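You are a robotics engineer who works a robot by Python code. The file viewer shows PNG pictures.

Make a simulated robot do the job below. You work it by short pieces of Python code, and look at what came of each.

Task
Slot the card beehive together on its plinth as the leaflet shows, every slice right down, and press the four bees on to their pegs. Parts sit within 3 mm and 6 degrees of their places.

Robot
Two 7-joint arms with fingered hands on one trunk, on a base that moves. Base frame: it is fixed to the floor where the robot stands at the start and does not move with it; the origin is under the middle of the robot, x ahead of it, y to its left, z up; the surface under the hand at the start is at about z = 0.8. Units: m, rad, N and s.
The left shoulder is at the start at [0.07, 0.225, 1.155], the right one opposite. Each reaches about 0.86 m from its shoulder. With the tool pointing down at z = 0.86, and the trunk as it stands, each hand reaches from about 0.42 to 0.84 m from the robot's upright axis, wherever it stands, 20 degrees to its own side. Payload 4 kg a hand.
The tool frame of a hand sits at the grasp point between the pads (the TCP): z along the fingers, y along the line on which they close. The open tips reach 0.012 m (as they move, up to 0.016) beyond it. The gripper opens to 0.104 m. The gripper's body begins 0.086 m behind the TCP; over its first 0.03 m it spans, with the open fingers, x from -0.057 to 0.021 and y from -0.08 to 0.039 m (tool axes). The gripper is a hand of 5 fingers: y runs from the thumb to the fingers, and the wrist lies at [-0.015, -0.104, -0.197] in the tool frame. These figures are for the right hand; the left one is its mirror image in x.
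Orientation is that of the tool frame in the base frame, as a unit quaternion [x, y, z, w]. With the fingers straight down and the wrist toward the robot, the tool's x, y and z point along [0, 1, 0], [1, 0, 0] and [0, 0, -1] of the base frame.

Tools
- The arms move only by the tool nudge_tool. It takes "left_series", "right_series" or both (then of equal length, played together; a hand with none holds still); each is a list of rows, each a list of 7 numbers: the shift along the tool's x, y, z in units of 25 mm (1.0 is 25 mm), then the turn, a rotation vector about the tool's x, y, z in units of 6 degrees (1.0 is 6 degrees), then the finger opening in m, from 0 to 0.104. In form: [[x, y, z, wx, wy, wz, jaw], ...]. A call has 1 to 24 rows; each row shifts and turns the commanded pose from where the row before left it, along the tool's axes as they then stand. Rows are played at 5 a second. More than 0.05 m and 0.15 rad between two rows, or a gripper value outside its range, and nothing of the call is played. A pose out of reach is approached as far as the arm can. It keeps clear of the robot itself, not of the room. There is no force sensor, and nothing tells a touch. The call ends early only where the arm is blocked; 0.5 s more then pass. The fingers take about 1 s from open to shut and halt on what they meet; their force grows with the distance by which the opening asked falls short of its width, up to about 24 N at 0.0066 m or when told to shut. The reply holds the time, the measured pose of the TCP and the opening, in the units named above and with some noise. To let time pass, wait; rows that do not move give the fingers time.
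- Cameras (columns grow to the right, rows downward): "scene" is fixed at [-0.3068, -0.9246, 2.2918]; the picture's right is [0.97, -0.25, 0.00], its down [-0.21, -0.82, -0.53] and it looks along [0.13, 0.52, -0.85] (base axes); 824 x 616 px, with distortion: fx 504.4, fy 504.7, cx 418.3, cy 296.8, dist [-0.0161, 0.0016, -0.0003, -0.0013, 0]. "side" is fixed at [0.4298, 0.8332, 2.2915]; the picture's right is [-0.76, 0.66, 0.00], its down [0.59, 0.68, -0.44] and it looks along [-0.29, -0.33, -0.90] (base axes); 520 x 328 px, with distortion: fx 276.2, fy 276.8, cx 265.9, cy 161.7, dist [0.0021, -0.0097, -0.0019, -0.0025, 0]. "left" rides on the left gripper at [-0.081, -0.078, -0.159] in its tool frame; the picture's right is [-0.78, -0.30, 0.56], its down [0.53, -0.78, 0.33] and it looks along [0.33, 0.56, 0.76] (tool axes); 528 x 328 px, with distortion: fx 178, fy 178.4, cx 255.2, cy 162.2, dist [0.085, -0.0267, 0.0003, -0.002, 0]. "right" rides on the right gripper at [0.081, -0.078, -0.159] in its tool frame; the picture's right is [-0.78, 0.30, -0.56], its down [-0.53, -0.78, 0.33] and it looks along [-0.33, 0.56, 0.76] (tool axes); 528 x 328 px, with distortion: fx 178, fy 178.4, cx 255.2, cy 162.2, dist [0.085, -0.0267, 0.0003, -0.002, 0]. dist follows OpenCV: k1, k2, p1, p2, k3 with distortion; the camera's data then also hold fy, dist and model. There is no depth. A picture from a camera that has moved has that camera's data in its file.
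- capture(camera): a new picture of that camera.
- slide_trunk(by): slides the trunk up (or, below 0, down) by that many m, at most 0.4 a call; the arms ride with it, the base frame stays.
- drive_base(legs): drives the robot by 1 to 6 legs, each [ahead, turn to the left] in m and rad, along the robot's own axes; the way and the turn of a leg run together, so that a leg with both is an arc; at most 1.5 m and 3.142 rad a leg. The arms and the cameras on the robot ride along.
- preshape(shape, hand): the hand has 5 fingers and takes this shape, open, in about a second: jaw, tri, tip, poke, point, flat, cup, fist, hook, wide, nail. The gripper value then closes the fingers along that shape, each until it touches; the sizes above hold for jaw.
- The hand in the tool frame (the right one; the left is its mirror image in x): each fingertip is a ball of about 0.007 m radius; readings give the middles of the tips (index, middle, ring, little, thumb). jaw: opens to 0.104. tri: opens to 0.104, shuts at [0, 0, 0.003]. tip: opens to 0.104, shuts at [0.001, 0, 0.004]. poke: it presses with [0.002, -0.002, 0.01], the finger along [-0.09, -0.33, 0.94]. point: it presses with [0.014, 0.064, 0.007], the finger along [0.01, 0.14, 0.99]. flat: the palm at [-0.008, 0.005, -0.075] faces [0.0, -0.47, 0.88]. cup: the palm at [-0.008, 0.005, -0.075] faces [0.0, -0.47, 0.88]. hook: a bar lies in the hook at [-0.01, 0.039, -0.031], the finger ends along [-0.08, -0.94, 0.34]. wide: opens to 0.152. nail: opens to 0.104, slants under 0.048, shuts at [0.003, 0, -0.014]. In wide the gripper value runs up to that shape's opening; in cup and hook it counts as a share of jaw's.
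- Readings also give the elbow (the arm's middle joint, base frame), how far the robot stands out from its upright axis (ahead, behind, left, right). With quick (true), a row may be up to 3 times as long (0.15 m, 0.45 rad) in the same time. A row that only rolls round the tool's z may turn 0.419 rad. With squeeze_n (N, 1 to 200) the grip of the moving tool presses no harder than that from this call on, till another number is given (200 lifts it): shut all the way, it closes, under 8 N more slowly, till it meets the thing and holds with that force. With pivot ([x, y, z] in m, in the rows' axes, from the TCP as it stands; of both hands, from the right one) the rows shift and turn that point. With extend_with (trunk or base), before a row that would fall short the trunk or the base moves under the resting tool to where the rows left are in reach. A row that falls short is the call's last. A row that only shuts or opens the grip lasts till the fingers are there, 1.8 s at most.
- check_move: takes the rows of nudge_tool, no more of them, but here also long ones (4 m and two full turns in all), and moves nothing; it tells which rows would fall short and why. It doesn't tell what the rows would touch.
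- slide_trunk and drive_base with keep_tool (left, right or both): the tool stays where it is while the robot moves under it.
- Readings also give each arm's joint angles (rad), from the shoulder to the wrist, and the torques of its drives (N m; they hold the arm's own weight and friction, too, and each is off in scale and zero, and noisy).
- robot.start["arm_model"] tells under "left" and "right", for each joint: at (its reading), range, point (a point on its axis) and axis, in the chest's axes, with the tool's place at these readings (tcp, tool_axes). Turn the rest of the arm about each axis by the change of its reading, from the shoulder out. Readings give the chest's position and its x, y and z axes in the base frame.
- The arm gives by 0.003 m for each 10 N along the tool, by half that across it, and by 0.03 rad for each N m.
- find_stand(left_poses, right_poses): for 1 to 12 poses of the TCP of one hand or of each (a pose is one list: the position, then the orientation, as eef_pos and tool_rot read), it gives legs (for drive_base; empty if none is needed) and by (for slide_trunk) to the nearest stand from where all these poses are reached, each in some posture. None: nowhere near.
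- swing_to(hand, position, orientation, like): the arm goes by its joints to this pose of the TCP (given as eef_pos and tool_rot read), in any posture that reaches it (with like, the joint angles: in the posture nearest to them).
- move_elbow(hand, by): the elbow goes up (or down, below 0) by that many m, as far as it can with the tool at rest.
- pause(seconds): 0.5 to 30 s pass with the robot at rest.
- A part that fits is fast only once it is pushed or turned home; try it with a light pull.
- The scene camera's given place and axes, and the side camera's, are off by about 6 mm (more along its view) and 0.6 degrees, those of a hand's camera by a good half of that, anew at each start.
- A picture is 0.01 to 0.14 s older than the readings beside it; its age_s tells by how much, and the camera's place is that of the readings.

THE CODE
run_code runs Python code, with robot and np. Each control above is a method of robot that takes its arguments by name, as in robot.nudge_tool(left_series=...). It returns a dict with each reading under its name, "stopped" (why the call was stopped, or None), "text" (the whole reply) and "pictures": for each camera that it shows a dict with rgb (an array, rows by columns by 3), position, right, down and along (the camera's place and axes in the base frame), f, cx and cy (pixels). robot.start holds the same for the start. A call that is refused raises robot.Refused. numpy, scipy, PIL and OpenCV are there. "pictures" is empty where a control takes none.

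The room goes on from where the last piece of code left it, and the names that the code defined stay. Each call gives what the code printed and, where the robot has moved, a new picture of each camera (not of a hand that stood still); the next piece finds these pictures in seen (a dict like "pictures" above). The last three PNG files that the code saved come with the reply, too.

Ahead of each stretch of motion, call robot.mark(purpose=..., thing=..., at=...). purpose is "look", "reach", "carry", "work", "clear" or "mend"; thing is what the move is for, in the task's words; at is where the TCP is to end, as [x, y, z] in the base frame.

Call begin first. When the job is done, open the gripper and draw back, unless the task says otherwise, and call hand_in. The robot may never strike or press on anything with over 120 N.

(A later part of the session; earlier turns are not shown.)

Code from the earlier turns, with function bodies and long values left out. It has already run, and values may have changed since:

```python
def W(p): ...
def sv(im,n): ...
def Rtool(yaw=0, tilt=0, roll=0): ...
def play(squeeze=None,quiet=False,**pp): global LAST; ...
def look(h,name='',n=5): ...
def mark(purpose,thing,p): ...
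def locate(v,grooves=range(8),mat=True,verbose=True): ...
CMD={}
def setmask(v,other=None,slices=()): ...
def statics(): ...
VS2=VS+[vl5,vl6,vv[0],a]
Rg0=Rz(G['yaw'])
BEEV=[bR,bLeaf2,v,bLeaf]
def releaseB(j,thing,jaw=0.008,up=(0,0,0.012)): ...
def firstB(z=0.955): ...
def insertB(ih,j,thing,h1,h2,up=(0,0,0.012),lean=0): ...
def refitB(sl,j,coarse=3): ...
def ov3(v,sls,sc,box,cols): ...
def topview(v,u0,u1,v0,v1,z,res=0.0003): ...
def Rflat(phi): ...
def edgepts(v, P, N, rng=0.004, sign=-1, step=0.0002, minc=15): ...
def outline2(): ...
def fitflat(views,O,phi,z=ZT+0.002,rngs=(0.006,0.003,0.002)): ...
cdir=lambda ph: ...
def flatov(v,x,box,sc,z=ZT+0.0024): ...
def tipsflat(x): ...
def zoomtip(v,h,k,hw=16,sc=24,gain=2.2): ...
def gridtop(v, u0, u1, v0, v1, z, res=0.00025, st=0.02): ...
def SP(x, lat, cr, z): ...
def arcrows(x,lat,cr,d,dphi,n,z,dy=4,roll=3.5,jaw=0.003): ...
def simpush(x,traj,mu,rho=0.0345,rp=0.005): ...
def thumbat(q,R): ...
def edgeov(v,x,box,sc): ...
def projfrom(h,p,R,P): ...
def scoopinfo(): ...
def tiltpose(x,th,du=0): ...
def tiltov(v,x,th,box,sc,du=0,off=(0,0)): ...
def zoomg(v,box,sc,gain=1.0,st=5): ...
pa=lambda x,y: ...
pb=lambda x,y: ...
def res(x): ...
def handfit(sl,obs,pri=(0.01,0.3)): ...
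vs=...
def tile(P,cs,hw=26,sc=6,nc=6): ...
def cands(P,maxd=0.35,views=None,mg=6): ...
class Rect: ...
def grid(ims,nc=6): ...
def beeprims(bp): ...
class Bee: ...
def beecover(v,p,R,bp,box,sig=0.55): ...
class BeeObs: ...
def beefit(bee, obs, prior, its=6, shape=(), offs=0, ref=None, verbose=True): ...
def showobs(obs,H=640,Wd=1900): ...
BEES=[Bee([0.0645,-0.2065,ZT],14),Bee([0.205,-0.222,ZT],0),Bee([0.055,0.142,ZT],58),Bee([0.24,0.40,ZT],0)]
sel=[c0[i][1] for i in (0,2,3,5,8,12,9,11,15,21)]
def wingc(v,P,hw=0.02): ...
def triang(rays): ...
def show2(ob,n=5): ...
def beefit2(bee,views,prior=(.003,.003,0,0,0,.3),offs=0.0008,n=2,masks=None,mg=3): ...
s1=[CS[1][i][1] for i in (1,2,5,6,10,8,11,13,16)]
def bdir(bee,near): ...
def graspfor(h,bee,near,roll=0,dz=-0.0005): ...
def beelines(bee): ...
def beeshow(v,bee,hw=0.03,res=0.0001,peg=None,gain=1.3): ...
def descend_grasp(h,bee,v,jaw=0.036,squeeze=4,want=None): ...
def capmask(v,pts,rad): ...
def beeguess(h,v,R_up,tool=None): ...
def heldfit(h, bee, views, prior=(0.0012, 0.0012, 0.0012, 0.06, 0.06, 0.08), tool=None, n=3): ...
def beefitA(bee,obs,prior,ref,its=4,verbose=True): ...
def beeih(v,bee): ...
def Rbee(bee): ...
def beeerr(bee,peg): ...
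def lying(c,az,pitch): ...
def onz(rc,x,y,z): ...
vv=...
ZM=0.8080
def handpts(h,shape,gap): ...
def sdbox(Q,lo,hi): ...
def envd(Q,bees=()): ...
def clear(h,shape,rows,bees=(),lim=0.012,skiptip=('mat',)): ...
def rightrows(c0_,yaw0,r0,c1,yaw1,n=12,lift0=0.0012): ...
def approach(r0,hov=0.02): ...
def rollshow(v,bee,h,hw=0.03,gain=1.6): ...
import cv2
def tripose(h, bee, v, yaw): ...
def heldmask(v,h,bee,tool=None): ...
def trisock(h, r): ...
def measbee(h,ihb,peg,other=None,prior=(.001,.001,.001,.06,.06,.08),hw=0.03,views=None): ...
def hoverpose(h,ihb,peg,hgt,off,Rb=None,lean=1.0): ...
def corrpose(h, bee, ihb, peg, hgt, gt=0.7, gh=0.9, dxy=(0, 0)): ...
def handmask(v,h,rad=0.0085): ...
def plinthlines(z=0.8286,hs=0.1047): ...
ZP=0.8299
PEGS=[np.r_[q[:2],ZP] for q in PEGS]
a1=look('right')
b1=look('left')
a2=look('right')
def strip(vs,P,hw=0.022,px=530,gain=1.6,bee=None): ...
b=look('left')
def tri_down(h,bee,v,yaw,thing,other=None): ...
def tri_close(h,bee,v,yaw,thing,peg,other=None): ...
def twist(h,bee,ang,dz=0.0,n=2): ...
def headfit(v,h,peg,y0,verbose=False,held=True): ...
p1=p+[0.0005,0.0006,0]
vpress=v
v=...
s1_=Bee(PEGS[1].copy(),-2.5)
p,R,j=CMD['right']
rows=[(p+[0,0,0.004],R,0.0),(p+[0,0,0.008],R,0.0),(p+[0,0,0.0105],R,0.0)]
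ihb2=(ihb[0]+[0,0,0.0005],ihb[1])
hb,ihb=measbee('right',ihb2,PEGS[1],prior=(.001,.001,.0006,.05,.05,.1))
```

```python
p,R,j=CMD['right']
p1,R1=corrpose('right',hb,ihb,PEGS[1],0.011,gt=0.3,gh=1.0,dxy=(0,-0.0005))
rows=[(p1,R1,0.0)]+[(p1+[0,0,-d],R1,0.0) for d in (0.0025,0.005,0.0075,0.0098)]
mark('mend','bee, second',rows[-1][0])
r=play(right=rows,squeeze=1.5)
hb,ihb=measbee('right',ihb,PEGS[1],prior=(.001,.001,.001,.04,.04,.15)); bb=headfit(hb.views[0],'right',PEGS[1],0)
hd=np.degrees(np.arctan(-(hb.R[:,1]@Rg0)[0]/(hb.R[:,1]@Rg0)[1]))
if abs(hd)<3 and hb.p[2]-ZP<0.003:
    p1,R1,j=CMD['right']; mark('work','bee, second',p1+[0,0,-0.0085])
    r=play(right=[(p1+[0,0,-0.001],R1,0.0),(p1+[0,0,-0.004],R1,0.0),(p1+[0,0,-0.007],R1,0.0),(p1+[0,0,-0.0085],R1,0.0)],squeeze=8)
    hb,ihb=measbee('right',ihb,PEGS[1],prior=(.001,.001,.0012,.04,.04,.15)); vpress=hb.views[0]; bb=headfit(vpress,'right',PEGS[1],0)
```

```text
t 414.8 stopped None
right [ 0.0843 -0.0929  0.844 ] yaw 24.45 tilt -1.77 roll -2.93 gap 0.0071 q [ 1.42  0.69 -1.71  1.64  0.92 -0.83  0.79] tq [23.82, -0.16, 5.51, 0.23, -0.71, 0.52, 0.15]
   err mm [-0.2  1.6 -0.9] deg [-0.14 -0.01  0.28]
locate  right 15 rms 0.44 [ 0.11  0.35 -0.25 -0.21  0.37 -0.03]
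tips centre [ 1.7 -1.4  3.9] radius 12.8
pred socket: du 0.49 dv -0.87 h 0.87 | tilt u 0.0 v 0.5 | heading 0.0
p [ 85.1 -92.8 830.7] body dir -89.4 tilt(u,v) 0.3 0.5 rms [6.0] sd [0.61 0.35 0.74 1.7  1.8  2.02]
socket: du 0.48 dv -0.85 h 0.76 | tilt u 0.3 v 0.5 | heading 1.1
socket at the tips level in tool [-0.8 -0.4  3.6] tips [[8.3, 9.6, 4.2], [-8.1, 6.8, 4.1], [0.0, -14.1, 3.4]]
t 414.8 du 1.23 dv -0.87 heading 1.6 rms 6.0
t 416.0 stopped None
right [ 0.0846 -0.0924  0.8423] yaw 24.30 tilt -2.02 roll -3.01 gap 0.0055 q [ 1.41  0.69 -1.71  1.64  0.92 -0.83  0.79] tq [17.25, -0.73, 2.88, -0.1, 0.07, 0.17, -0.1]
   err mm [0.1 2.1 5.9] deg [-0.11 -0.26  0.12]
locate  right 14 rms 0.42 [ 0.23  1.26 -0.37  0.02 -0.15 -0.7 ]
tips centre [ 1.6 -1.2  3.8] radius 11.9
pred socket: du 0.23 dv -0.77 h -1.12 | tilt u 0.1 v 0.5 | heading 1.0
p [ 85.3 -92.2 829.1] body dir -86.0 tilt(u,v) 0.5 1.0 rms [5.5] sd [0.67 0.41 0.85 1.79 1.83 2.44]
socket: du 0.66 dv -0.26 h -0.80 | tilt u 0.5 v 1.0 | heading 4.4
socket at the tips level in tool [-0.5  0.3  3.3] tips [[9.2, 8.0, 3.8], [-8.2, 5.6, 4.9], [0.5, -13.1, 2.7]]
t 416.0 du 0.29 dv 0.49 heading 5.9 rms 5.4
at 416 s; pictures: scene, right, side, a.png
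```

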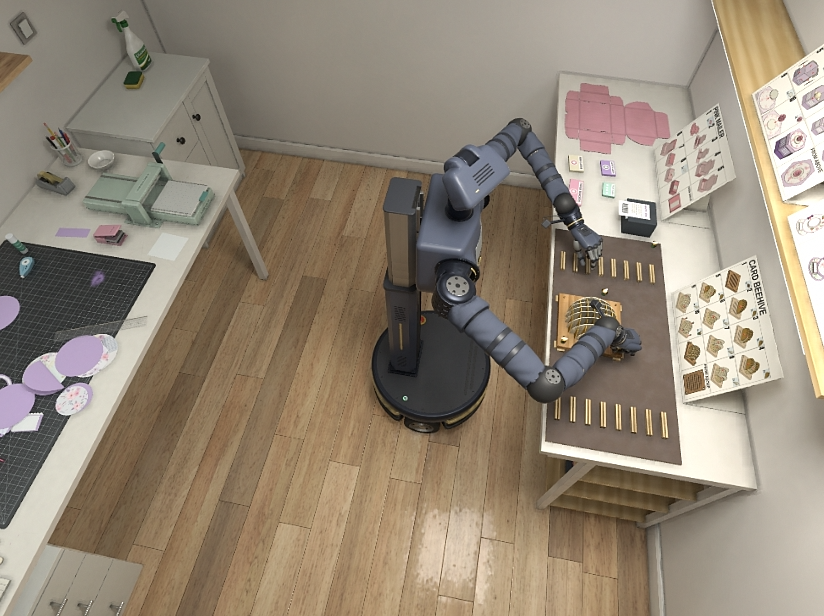

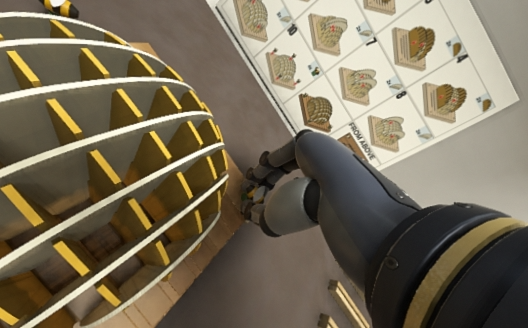

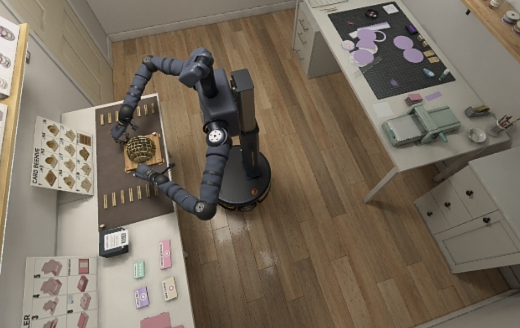

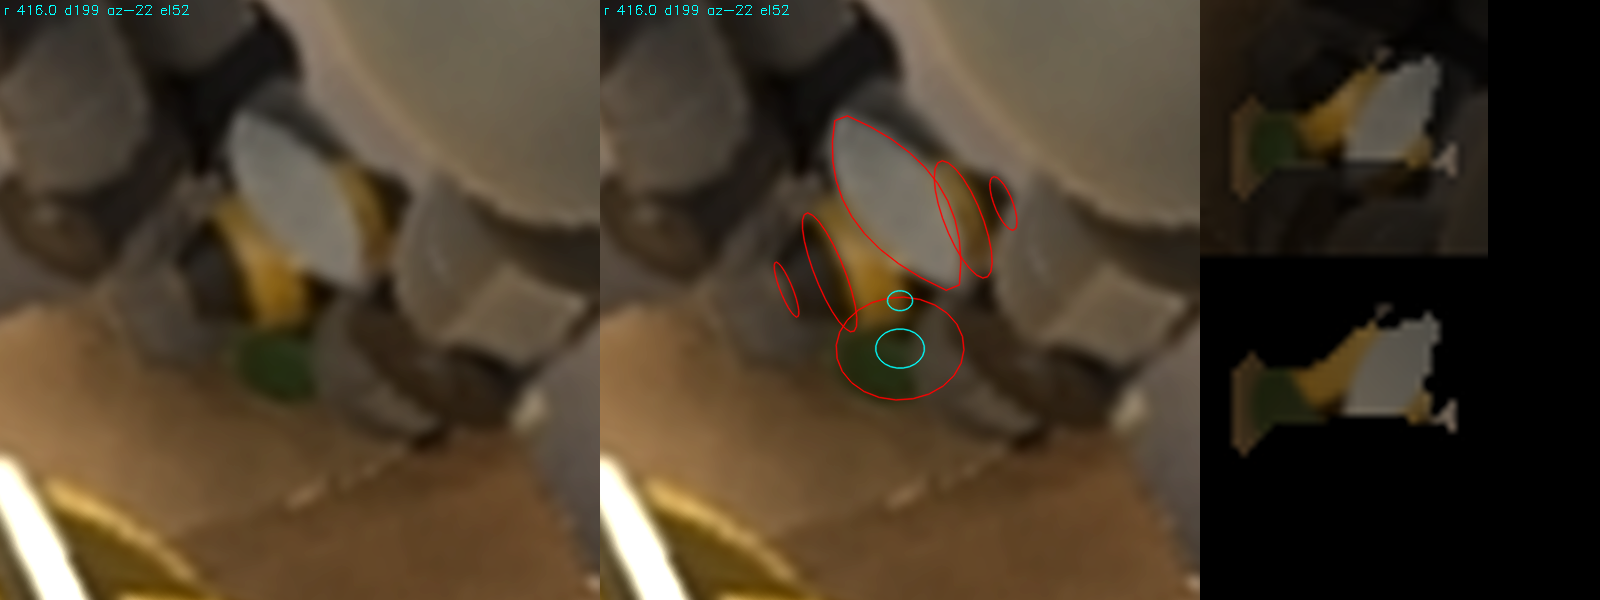

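```python
p,R,j=CMD['right']
rows=[(p+[0,0,0.0045],R,0.0),(p+[0,0,0.008],R,0.0),(p+[0,0,0.0108],R,0.0)]
mark('work','bee, second',rows[-1][0])
r=play(right=rows,squeeze=1.5)
for k in range(2):
    v=look('right'); setmask(v,slices=statics()); locate(v); bb=headfit(v,'right',PEGS[1],3)
print(np.array(v.r['right_fingertips'])[[0,1,4]]*1e3, v.tool()[0], vpress.tool()[0])
s1_=Bee(PEGS[1].copy(),3)
sv(strip([vpress,v],s1_.p+[0,0,0.01],px=800,bee=s1_,gain=1.8),'a.png'); vpull=v
```

```text
t 417.1 stopped None
right [ 0.0852 -0.0925  0.847 ] yaw 24.37 tilt -1.85 roll -2.84 gap 0.0073 q [ 1.42  0.7  -1.7   1.65  0.92 -0.84  0.78] tq [23.98, 0.83, 4.98, 0.89, -0.53, 0.64, 0.17]
   err mm [ 0.7  2.  -0.2] deg [-0.03 -0.05  0.2 ]
locate  right 14 rms 0.38 [-0.42  0.68 -0.94 -0.47  0.75 -0.04]
t 417.1 du 2.44 dv -0.43 heading 1.4 rms 6.5
locate  right 14 rms 0.39 [-0.41  0.68 -0.94 -0.48  0.75 -0.04]
t 417.1 du 2.46 dv -0.43 heading 1.3 rms 6.5
[[  8.6   9.5   4. ]
 [ -9.7   7.    3.1]
 [ -0.5 -14.3   2.8]] [ 0.0848 -0.0913  0.8461] [ 0.0847 -0.0916  0.842 ]
at 417 s; pictures: scene, right, side, a.png
```

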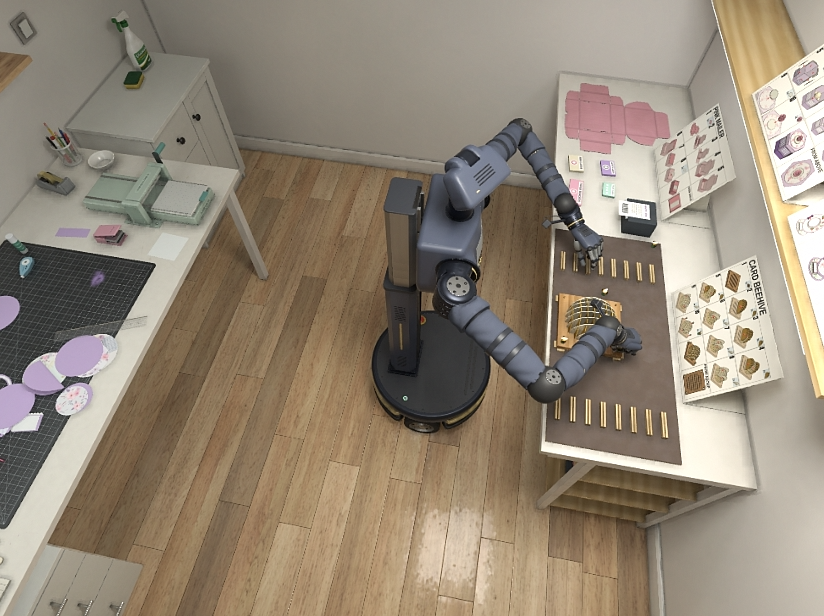

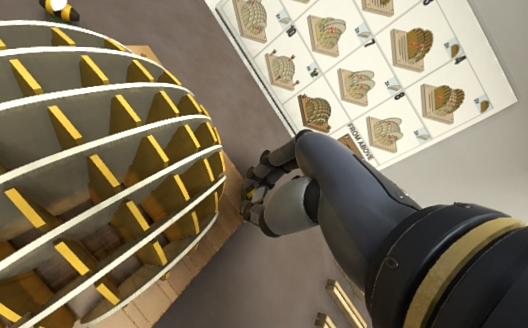

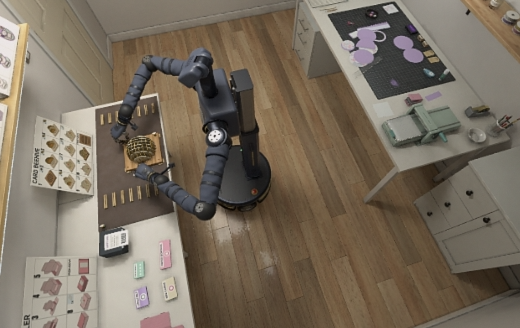

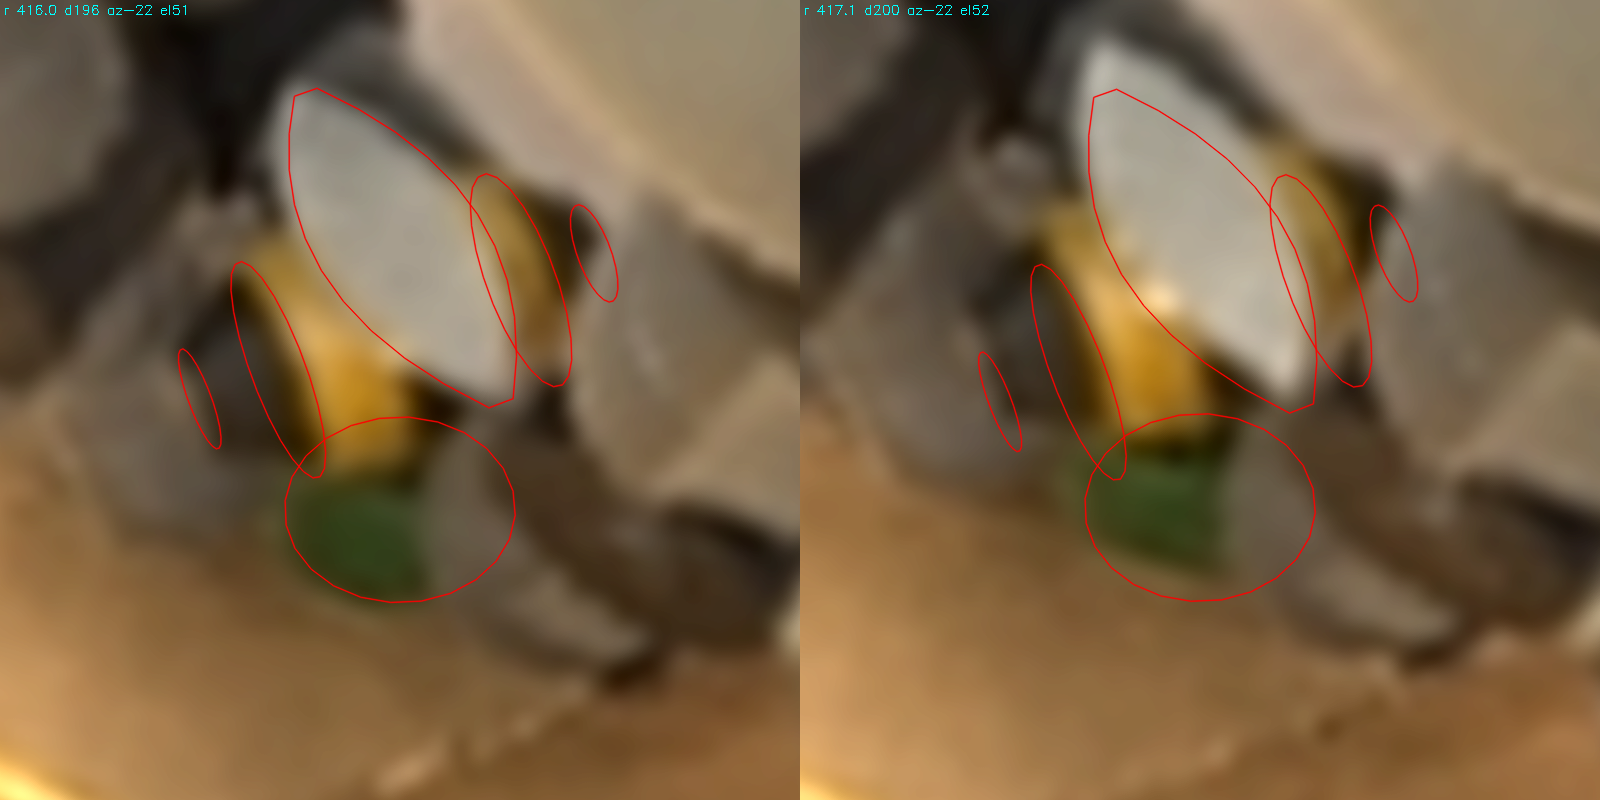

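```python
p,R,j=CMD['right']
rows=[(p+[0,0,0.005],R,0.0),(p+[0,0,0.012],R,0.0),(p+[0,0,0.017],R,0.0)]
mark('mend','bee, second',rows[-1][0])
r=play(right=rows,squeeze=1.5)
hb,ihb=measbee('right',(ihb[0]+[0,0,0.0003],ihb[1]),PEGS[1],prior=(.001,.001,.0006,.05,.05,.15))
v=hb.views[0]; sv(cv2.resize(v.rgb[:90,:130],None,fx=9,fy=9,interpolation=cv2.INTER_CUBIC),'b.png')
```

```text
t 418.0 stopped None
right [ 0.0838 -0.0922  0.8621] yaw 24.37 tilt -1.85 roll -2.84 gap 0.0059 q [ 1.46  0.7  -1.71  1.66  0.96 -0.86  0.78] tq [24.4, 0.93, 5.7, 0.28, -0.36, 0.37, -0.01]
   err mm [-0.6  2.3 -2.1] deg [-0.03 -0.05  0.2 ]
locate  right 17 rms 0.28 [ 0.33  0.67 -0.11  0.08  0.02 -0.43]
tips centre [ 1.  -1.2  3.4] radius 13.1
pred socket: du 0.79 dv 0.44 h 19.34 | tilt u 0.7 v 1.0 | heading 4.5
p [ 85.3 -91.2 849.2] body dir -87.3 tilt(u,v) 0.1 0.1 rms [7.7] sd [0.49 0.31 0.53 1.64 1.87 2.1 ]
socket: du 0.63 dv 0.73 h 19.35 | tilt u 0.1 v 0.1 | heading 3.1
socket at the tips level in tool [-0.3  0.2  3.5] tips [[8.6, 9.5, 4.0], [-9.6, 6.5, 3.5], [-0.5, -14.3, 2.8]]
at 418 s; pictures: scene, right, side, a.png, b.png
```

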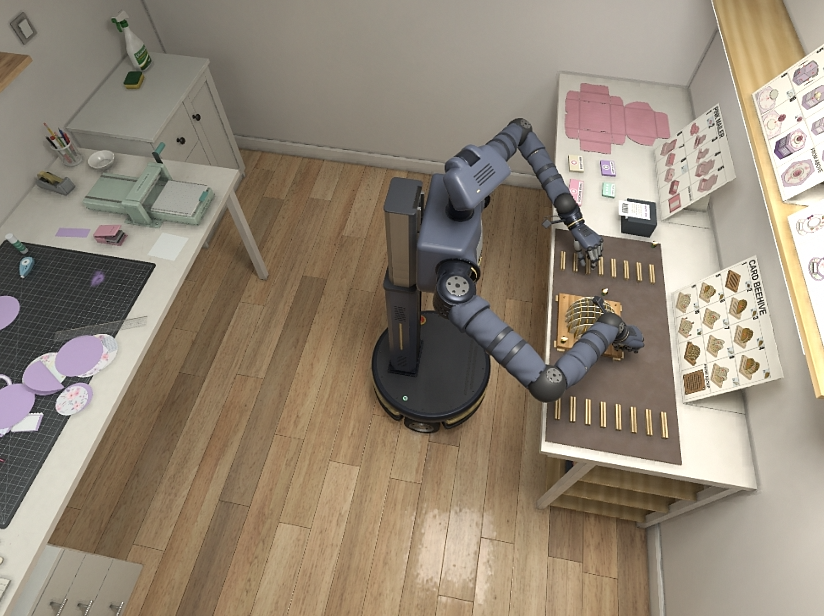

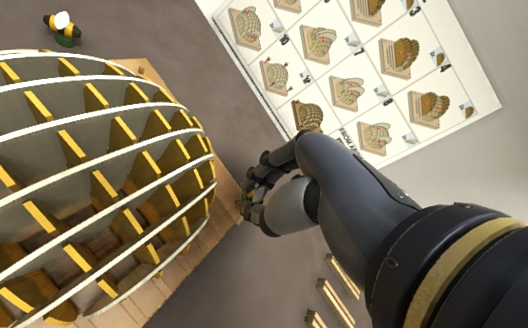

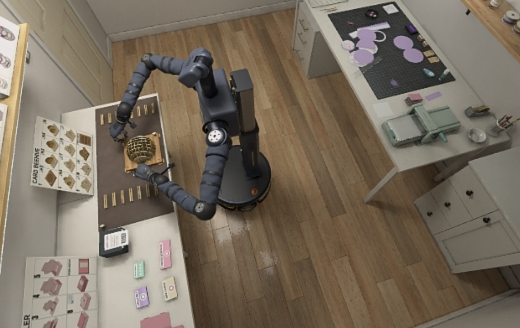

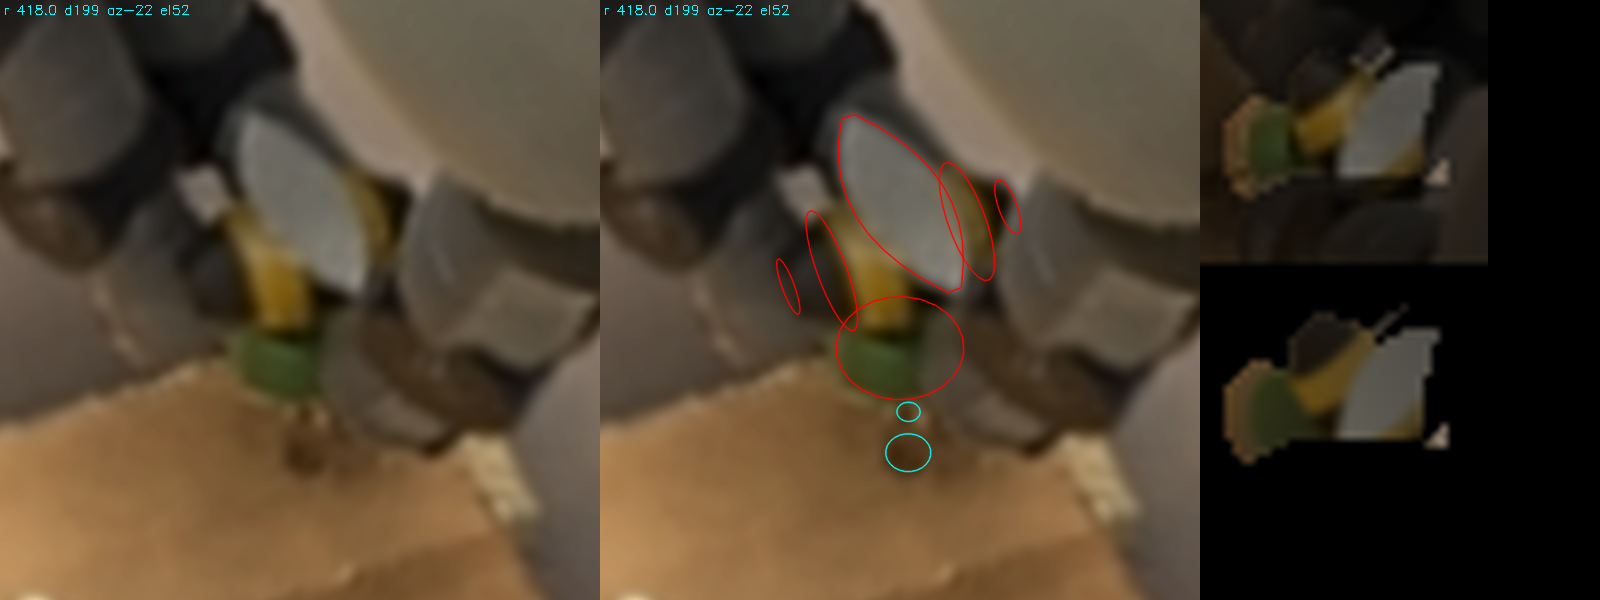

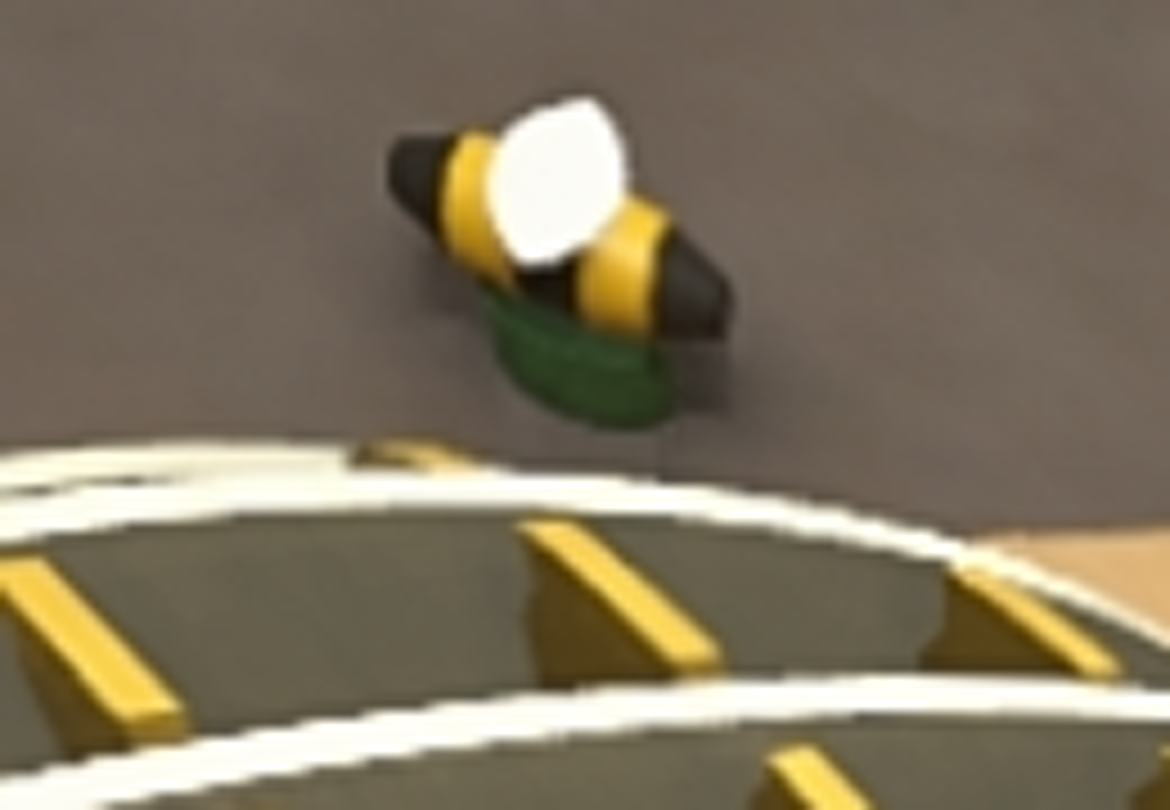

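```python
p,R,j=CMD['right']
p1,R1=corrpose('right',hb,ihb,PEGS[1],0.0115,gt=0.3,gh=0.9,dxy=(0,-0.0001))
rows=[(p1+[0,0,0.003],R1,0.0),(p1,R1,0.0)]+[(p1+[0,0,-d],R1,0.0) for d in (0.003,0.006,0.009,0.0113)]
mark('mend','bee, second',rows[-1][0])
r=play(right=rows,squeeze=1.5)
hb,ihb=measbee('right',ihb,PEGS[1],prior=(.001,.001,.001,.04,.04,.15)); bb=headfit(hb.views[0],'right',PEGS[1],0)
```

```text
t 419.7 stopped None
right [ 0.0831 -0.0928  0.8449] yaw 21.53 tilt -1.76 roll -2.80 gap 0.0059 q [ 1.42  0.69 -1.71  1.66  0.88 -0.87  0.86] tq [22.55, 0.71, 5.06, 1.06, -0.45, 0.34, 0.02]
   err mm [-0.7  2.5 -0.1] deg [-0.05  0.1   0.19]
locate  right 14 rms 0.45 [ 0.2   0.26 -0.19 -0.25  0.43 -0.01]
tips centre [ 1.  -1.2  3.4] radius 13.1
pred socket: du -0.32 dv -0.79 h 1.39 | tilt u 0.2 v 0.1 | heading 0.3
p [ 84.3 -92.9 831.2] body dir 88.5 tilt(u,v) -0.8 1.0 rms [7.5] sd [0.59 0.34 0.75 1.56 1.71 1.8 ]
socket: du -0.32 dv -0.92 h 1.30 | tilt u -0.8 v 1.0 | heading -1.0
socket at the tips level in tool [-0.2  0.   3.6] tips [[8.6, 9.5, 4.0], [-9.6, 6.5, 3.5], [-0.5, -14.3, 2.8]]
t 419.7 du 0.28 dv -0.95 heading -1.1 rms 7.6
at 420 s; pictures: scene, right, side, a.png
```

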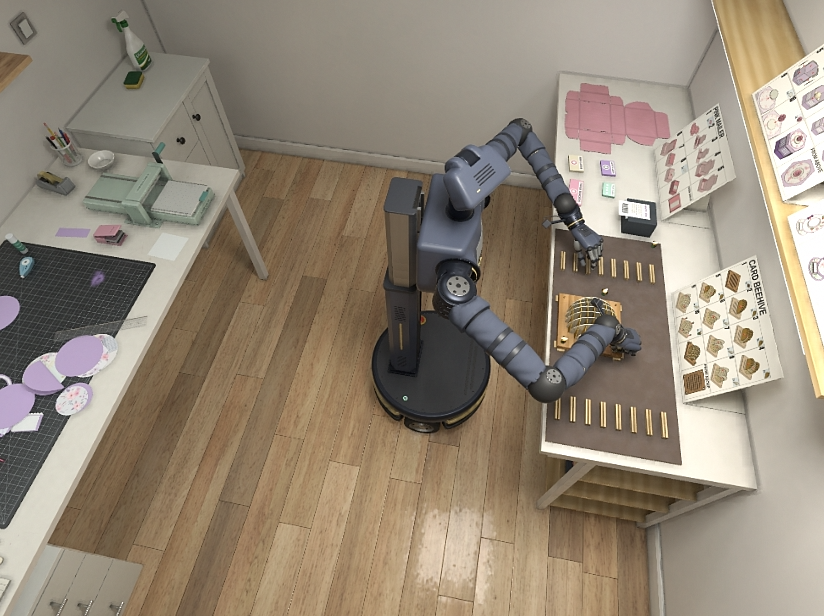

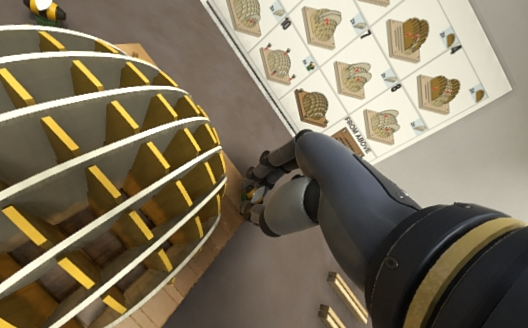

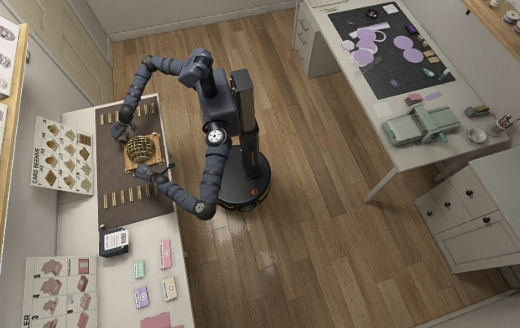

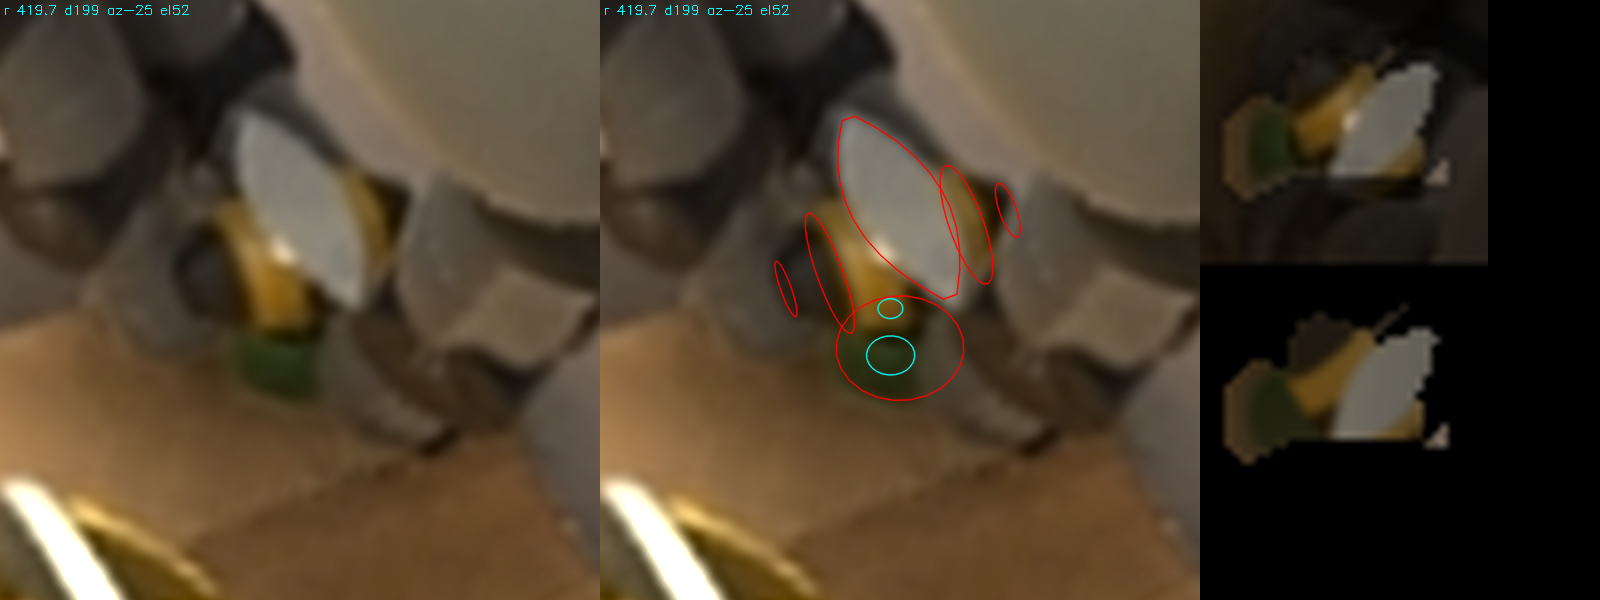

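```python
p,R,j=CMD['right']; p1=p+[0.0001,0.0004,-0.0009]
pr=hb.views[0].tool()[0]; off=p-pr; print(off)
Rp=Rtool(-0.4,0,0); pp=PEGS[1]+[0,0,0.036]-Rp@np.array([0,-0.0005,0.0035])+np.array([-0.0003,-0.002,0.0005])
rows=[(p1,R,0.0),(p1,R,0.014),(p1+[0,0,0.002],R,0.024),(p1+[0,0,0.011],Rtool(16,-1,-2),0.026),(np.r_[pp[:2],p1[2]+0.02],Rtool(8,0,-1),0.026),(pp,Rp,0.022)]
clear('right','tri',rows)
mark('clear','bee, second',pp)
r=play(right=rows,squeeze=1.5)
a=look('right'); setmask(a,slices=statics()); locate(a); bb=headfit(a,'right',PEGS[1],0,held=False)
sv(beeshow(a,Bee(PEGS[1].copy(),-0.44),hw=0.025,res=0.0000625,peg=PEGS[1],gain=1.6),'a.png'); aloose=a
```

```text
[-0.0001 -0.0029  0.0005]
clearance mm: {('plinth', 'tip'): (4.6, 1)}
t 421.9 stopped None
right [ 0.0848 -0.0919  0.8685] yaw -0.34 tilt 0.03 roll -0.25 gap 0.0222 q [ 1.44  0.63 -1.67  1.67  0.83 -1.15  1.25] tq [25.27, -0.59, 5.09, 0.14, -0.7, 0.17, -0.05]
   err mm [-0.   2.  -1.4] deg [-0.25  0.03  0.06]
locate  right 34 rms 0.40 [ 0.45  0.79  0.24  0.64  0.66 -0.65]
t 421.9 du 0.45 dv -0.35 heading 3.8 rms 7.4
at 422 s; pictures: scene, right, side, a.png
```

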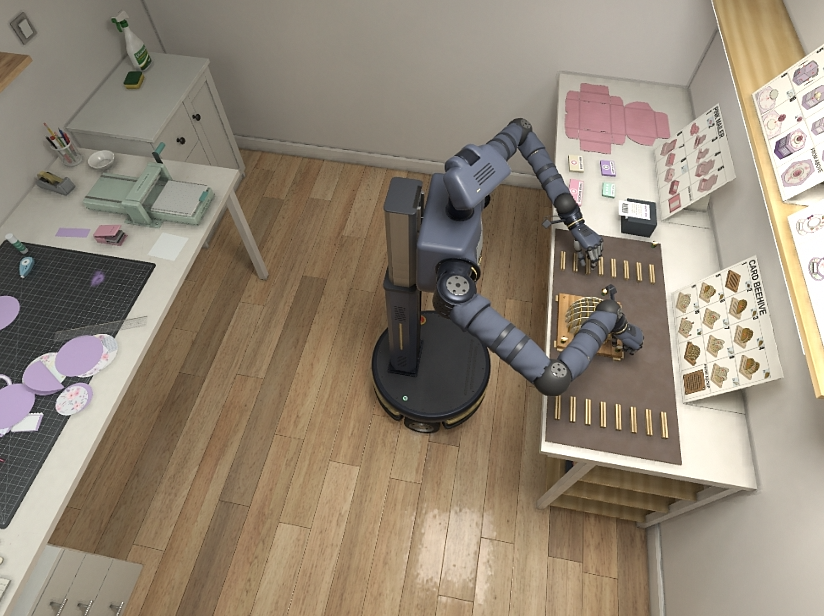

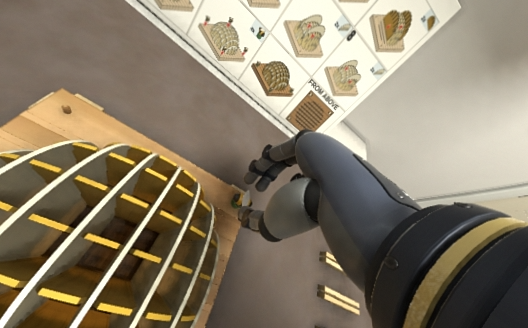

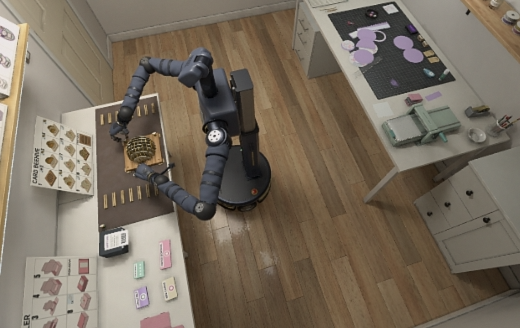

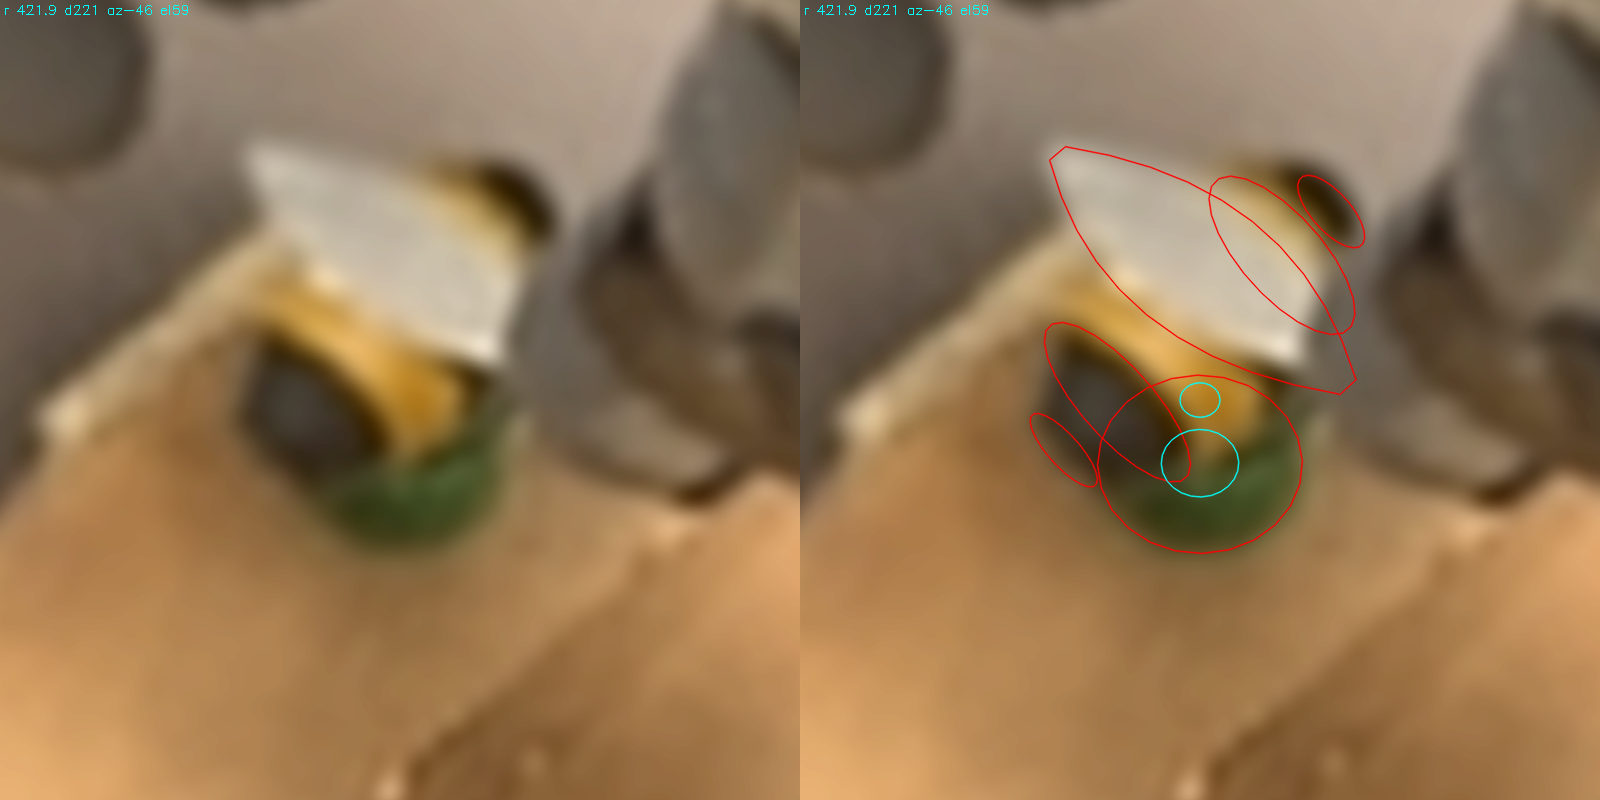

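```python
print(len(BEEV),len(VS2),len(vv),len(vs))
allv={}
for L_ in (BEEV,VS2,vv,vs,sel,s1,[a,aloose,a1,a2,b,b1,vpress,vpull]+hb.views):
    for v in L_:
        if hasattr(v,'cam') and v.h in('left','right'): allv[(v.h,round(v.r['time_s'],1))]=v
print(len(allv))
def cands(bee,tmax=1e9,dmax=0.3):
    out=[]
    for k,v in sorted(allv.items()):
        c=v.cam()[0]; d=bee.p+[0,0,0.015]-c; uv=v.P((bee.p+[0,0,0.015])[None])[0]
        if np.linalg.norm(d)<dmax and 25<uv[0]<500 and 20<uv[1]<308 and k[1]<tmax and not (uv[0]>225 and uv[1]>125 and k[0]=='right') and not (uv[0]<290 and uv[1]>125 and k[0]=='left'):
            out.append((k,v,np.linalg.norm(d),np.degrees(np.arctan2(d[1],d[0])),np.degrees(np.arcsin(-d[2]/np.linalg.norm(d)))))
    return out
for bi,tm in ((2,1e9),(1,399)):
    B=Bee(np.r_[BEES[bi].p[:2],ZM],0,BEES[bi].R.copy()); wd=np.degrees(np.arctan2(B.R[1,0],B.R[0,0])); print('bee',bi,B.info(),wd)
    cs=cands(B,tm); print(len(cs))
    for k,v,d,az,el in cs[::max(1,len(cs)//16)]:
        try:
            bb=Bee(B.p.copy(),0,B.R.copy())
            for it in range(2):
                ob=[BeeObs(v,bb,mg=3)]; beefit(bb,ob,(.003,.003,0,0,0,.3),its=5,verbose=False)
            w=np.degrees(np.arctan2(bb.R[1,0],bb.R[0,0]))
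            print(k,'d %.0f rel az %.0f el %.0f'%(d*1e3,(az-wd+90)%180-90,el),'dyaw %.1f'%(w-wd),'dp',((bb.p-B.p)*1e3).round(1)[:2],'rms %.1f'%np.sqrt((ob[0].e**2).mean()))
        except Exception as e: print(k,'err',e)
```

```text
13 13 9 103
111
bee 2 p [ 53.1 140.2 808. ] body dir -40.4 tilt(u,v) 0.0 0.0 49.56251263494177
0
bee 1 p [ 198.7 -223.4  808. ] body dir 73.3 tilt(u,v) 0.0 0.0 -16.653506983652147
5
('right', 169.3) d 288 rel az 32 el 79 dyaw 1.4 dp [-0.3 -0.9] rms 9.7
('right', 171.0) d 232 rel az 29 el 76 dyaw 1.4 dp [-0.8 -0.7] rms 10.9
('right', 187.5) d 248 rel az 23 el 66 dyaw 0.8 dp [-0.4 -0.4] rms 10.5
('right', 203.3) d 267 rel az 22 el 56 dyaw 1.4 dp [ 0.2 -1.2] rms 11.6
('right', 220.8) d 295 rel az 20 el 49 dyaw 1.7 dp [ 0.1 -1.8] rms 11.5
at 422 s; pictures: none, as the robot has not moved
```

```python
p,R,j=CMD['right']; pr,Rr=a.tool(); off=p-pr; print(off)
Rp=Rtool(3.2,0,0); TP=np.array([-0.0003,-0.0005,0.0035])
def toppose(hgt,Rp,peg=PEGS[1],dxy=(0.0002,-0.0002)): return peg+[dxy[0],dxy[1],hgt]-Rp@TP+off
mark('work','bee, second',toppose(0.021,Rp))
r=play(right=[(toppose(0.035,Rp),Rp,0.008),(toppose(0.033,Rp),Rp,0.0),(toppose(0.030,Rp),Rp,0.0),(toppose(0.0278,Rp),Rp,0.0),(toppose(0.0262,Rp),Rp,0.0)],squeeze=20)
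a=look('right'); setmask(a,slices=statics()); locate(a)
print(np.array(a.r['right_fingertips'])[[0,1,4]]*1e3, a.tool()[0])
sv(rollshow(a,Bee(PEGS[1].copy(),3.2),'right'),'a.png')
```

```text
[-0.0006 -0.0028  0.001 ]
t 423.3 stopped None
right [ 0.086  -0.0919  0.862 ] yaw 3.54 tilt -0.12 roll -0.22 gap 0.0 q [ 1.43  0.64 -1.67  1.66  0.83 -1.09  1.18] tq [20.94, 0.29, 4.18, 0.93, 0.02, 0.15, -0.05]
   err mm [1.2 2.7 1.4] deg [-0.22 -0.14  0.34]
locate  right 31 rms 0.34 [ 0.26  0.41 -0.3   0.08  1.05 -0.37]
[[ 8.4  2.6  4.5]
 [-9.3  5.5  5.4]
 [ 0.1 -7.6  2.3]] [ 0.0864 -0.0912  0.8615]
at 423 s; pictures: scene, right, side, a.png
```

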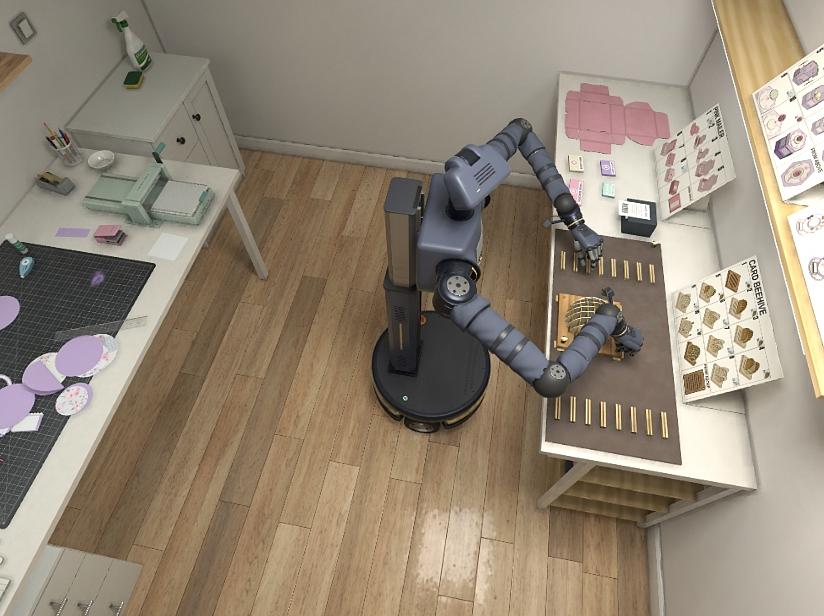

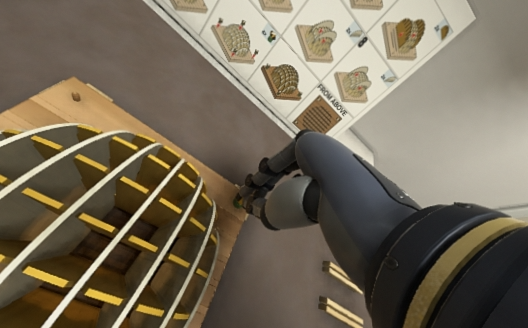

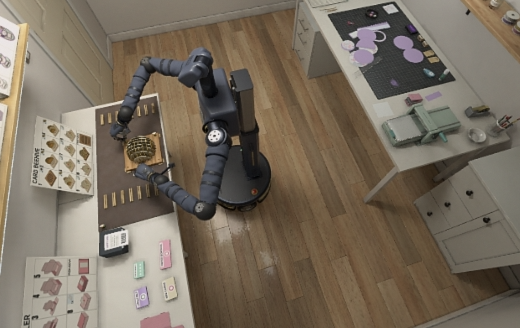

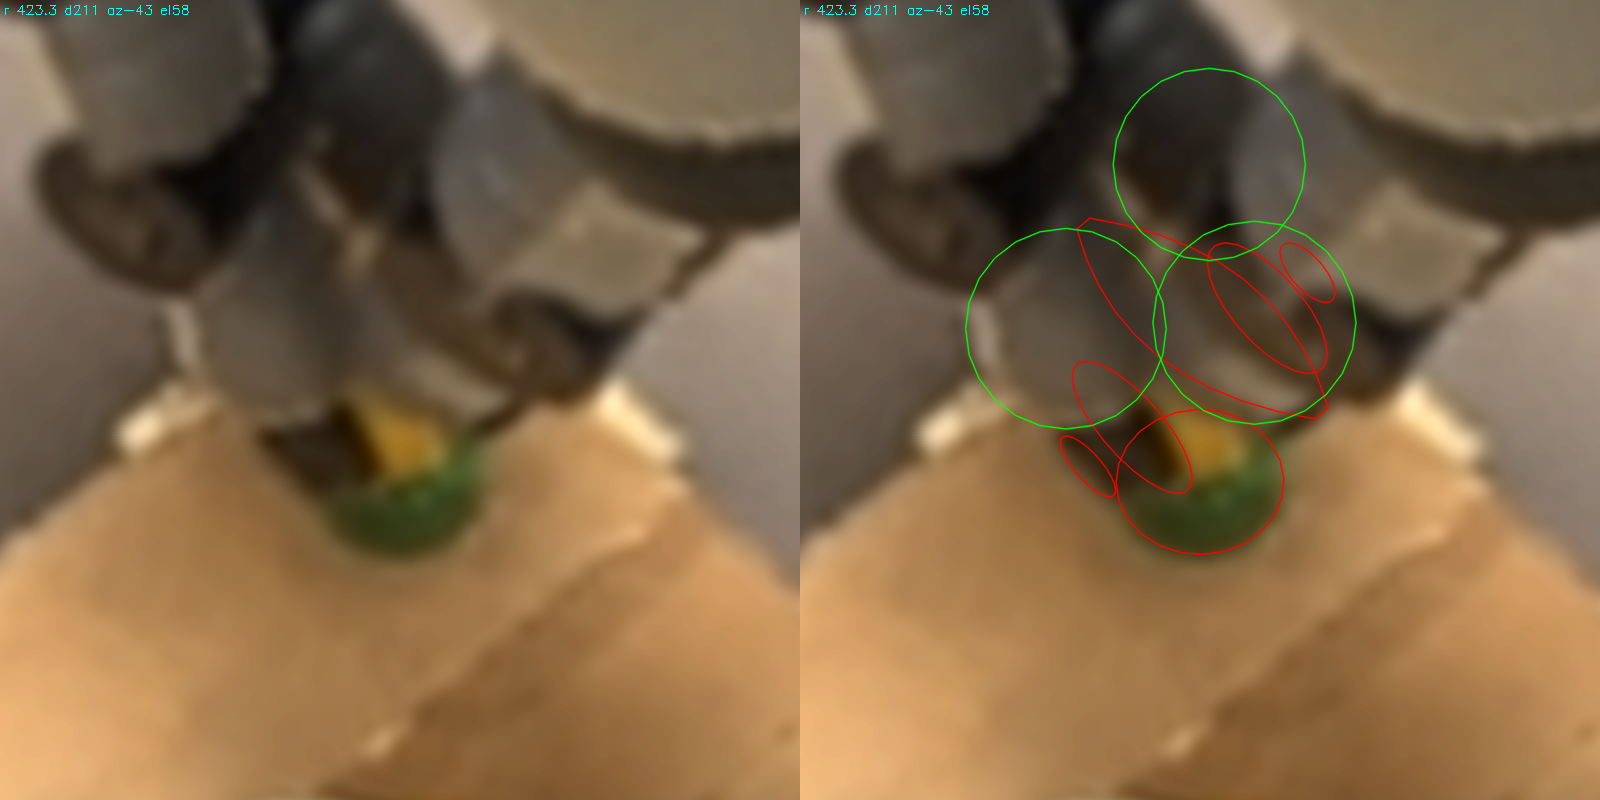

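```python
Rq=Rtool(-0.6,0,0); dxy=(-0.0006,-0.0006)
mark('work','bee, second',toppose(0.0212,Rq))
r=play(right=[(toppose(0.0268,Rtool(1.3,0,0),dxy=dxy),Rtool(1.3,0,0),0.0),(toppose(0.0265,Rq,dxy=dxy),Rq,0.0),(toppose(0.0238,Rq,dxy=dxy),Rq,0.0),(toppose(0.0212,Rq,dxy=dxy),Rq,0.0)],squeeze=20)
a=look('right'); setmask(a,slices=statics()); locate(a); atop=a
print(np.array(a.r['right_fingertips'])[[0,1,4]]*1e3, a.tool()[0])
r=play(right=[(toppose(0.027,Rq,dxy=dxy),Rq,0.0),(toppose(0.032,Rq,dxy=dxy),Rq,0.0),(toppose(0.033,Rq,dxy=dxy),Rq,0.026)],squeeze=20)
a=look('right'); setmask(a,slices=statics()); locate(a); bb=headfit(a,'right',PEGS[1],0,held=False)
s1_=Bee(PEGS[1].copy(),-0.44)
sv(strip([aloose,atop,a],s1_.p+[0,0,0.01],bee=s1_,gain=1.6),'a.png')
```

```text
t 424.6 stopped None
right [ 0.0861 -0.0924  0.8618] yaw -0.24 tilt -0.61 roll -0.12 gap 0.0 q [ 1.42  0.63 -1.66  1.66  0.8  -1.13  1.25] tq [14.62, 0.29, 1.7, 0.75, 1.17, -0.39, -0.14]
   err mm [2.1 2.7 6.2] deg [-0.12 -0.6   0.36]
locate  right 34 rms 0.50 [ 0.22  0.65  0.3   0.58  1.23 -0.46]
[[ 8.8  1.6  3.3]
 [-9.3  5.5  5.4]
 [-0.7 -5.4  2.2]] [ 0.0866 -0.0918  0.861 ]
t 425.7 stopped None
right [ 0.0841 -0.0938  0.8663] yaw -0.24 tilt 0.12 roll -0.19 gap 0.0171 q [ 1.43  0.63 -1.65  1.67  0.82 -1.15  1.24] tq [25.17, 0.12, 6.07, 0.5, -0.71, 0.25, 0.02]
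   err mm [ 0.1  1.2 -1.1] deg [-0.19  0.13  0.36]
locate  right 32 rms 0.46 [ 0.18  1.43 -0.24  0.59  0.75 -0.66]
t 425.7 du 0.15 dv -0.37 heading 3.4 rms 7.2
at 426 s; pictures: scene, right, side, a.png
```

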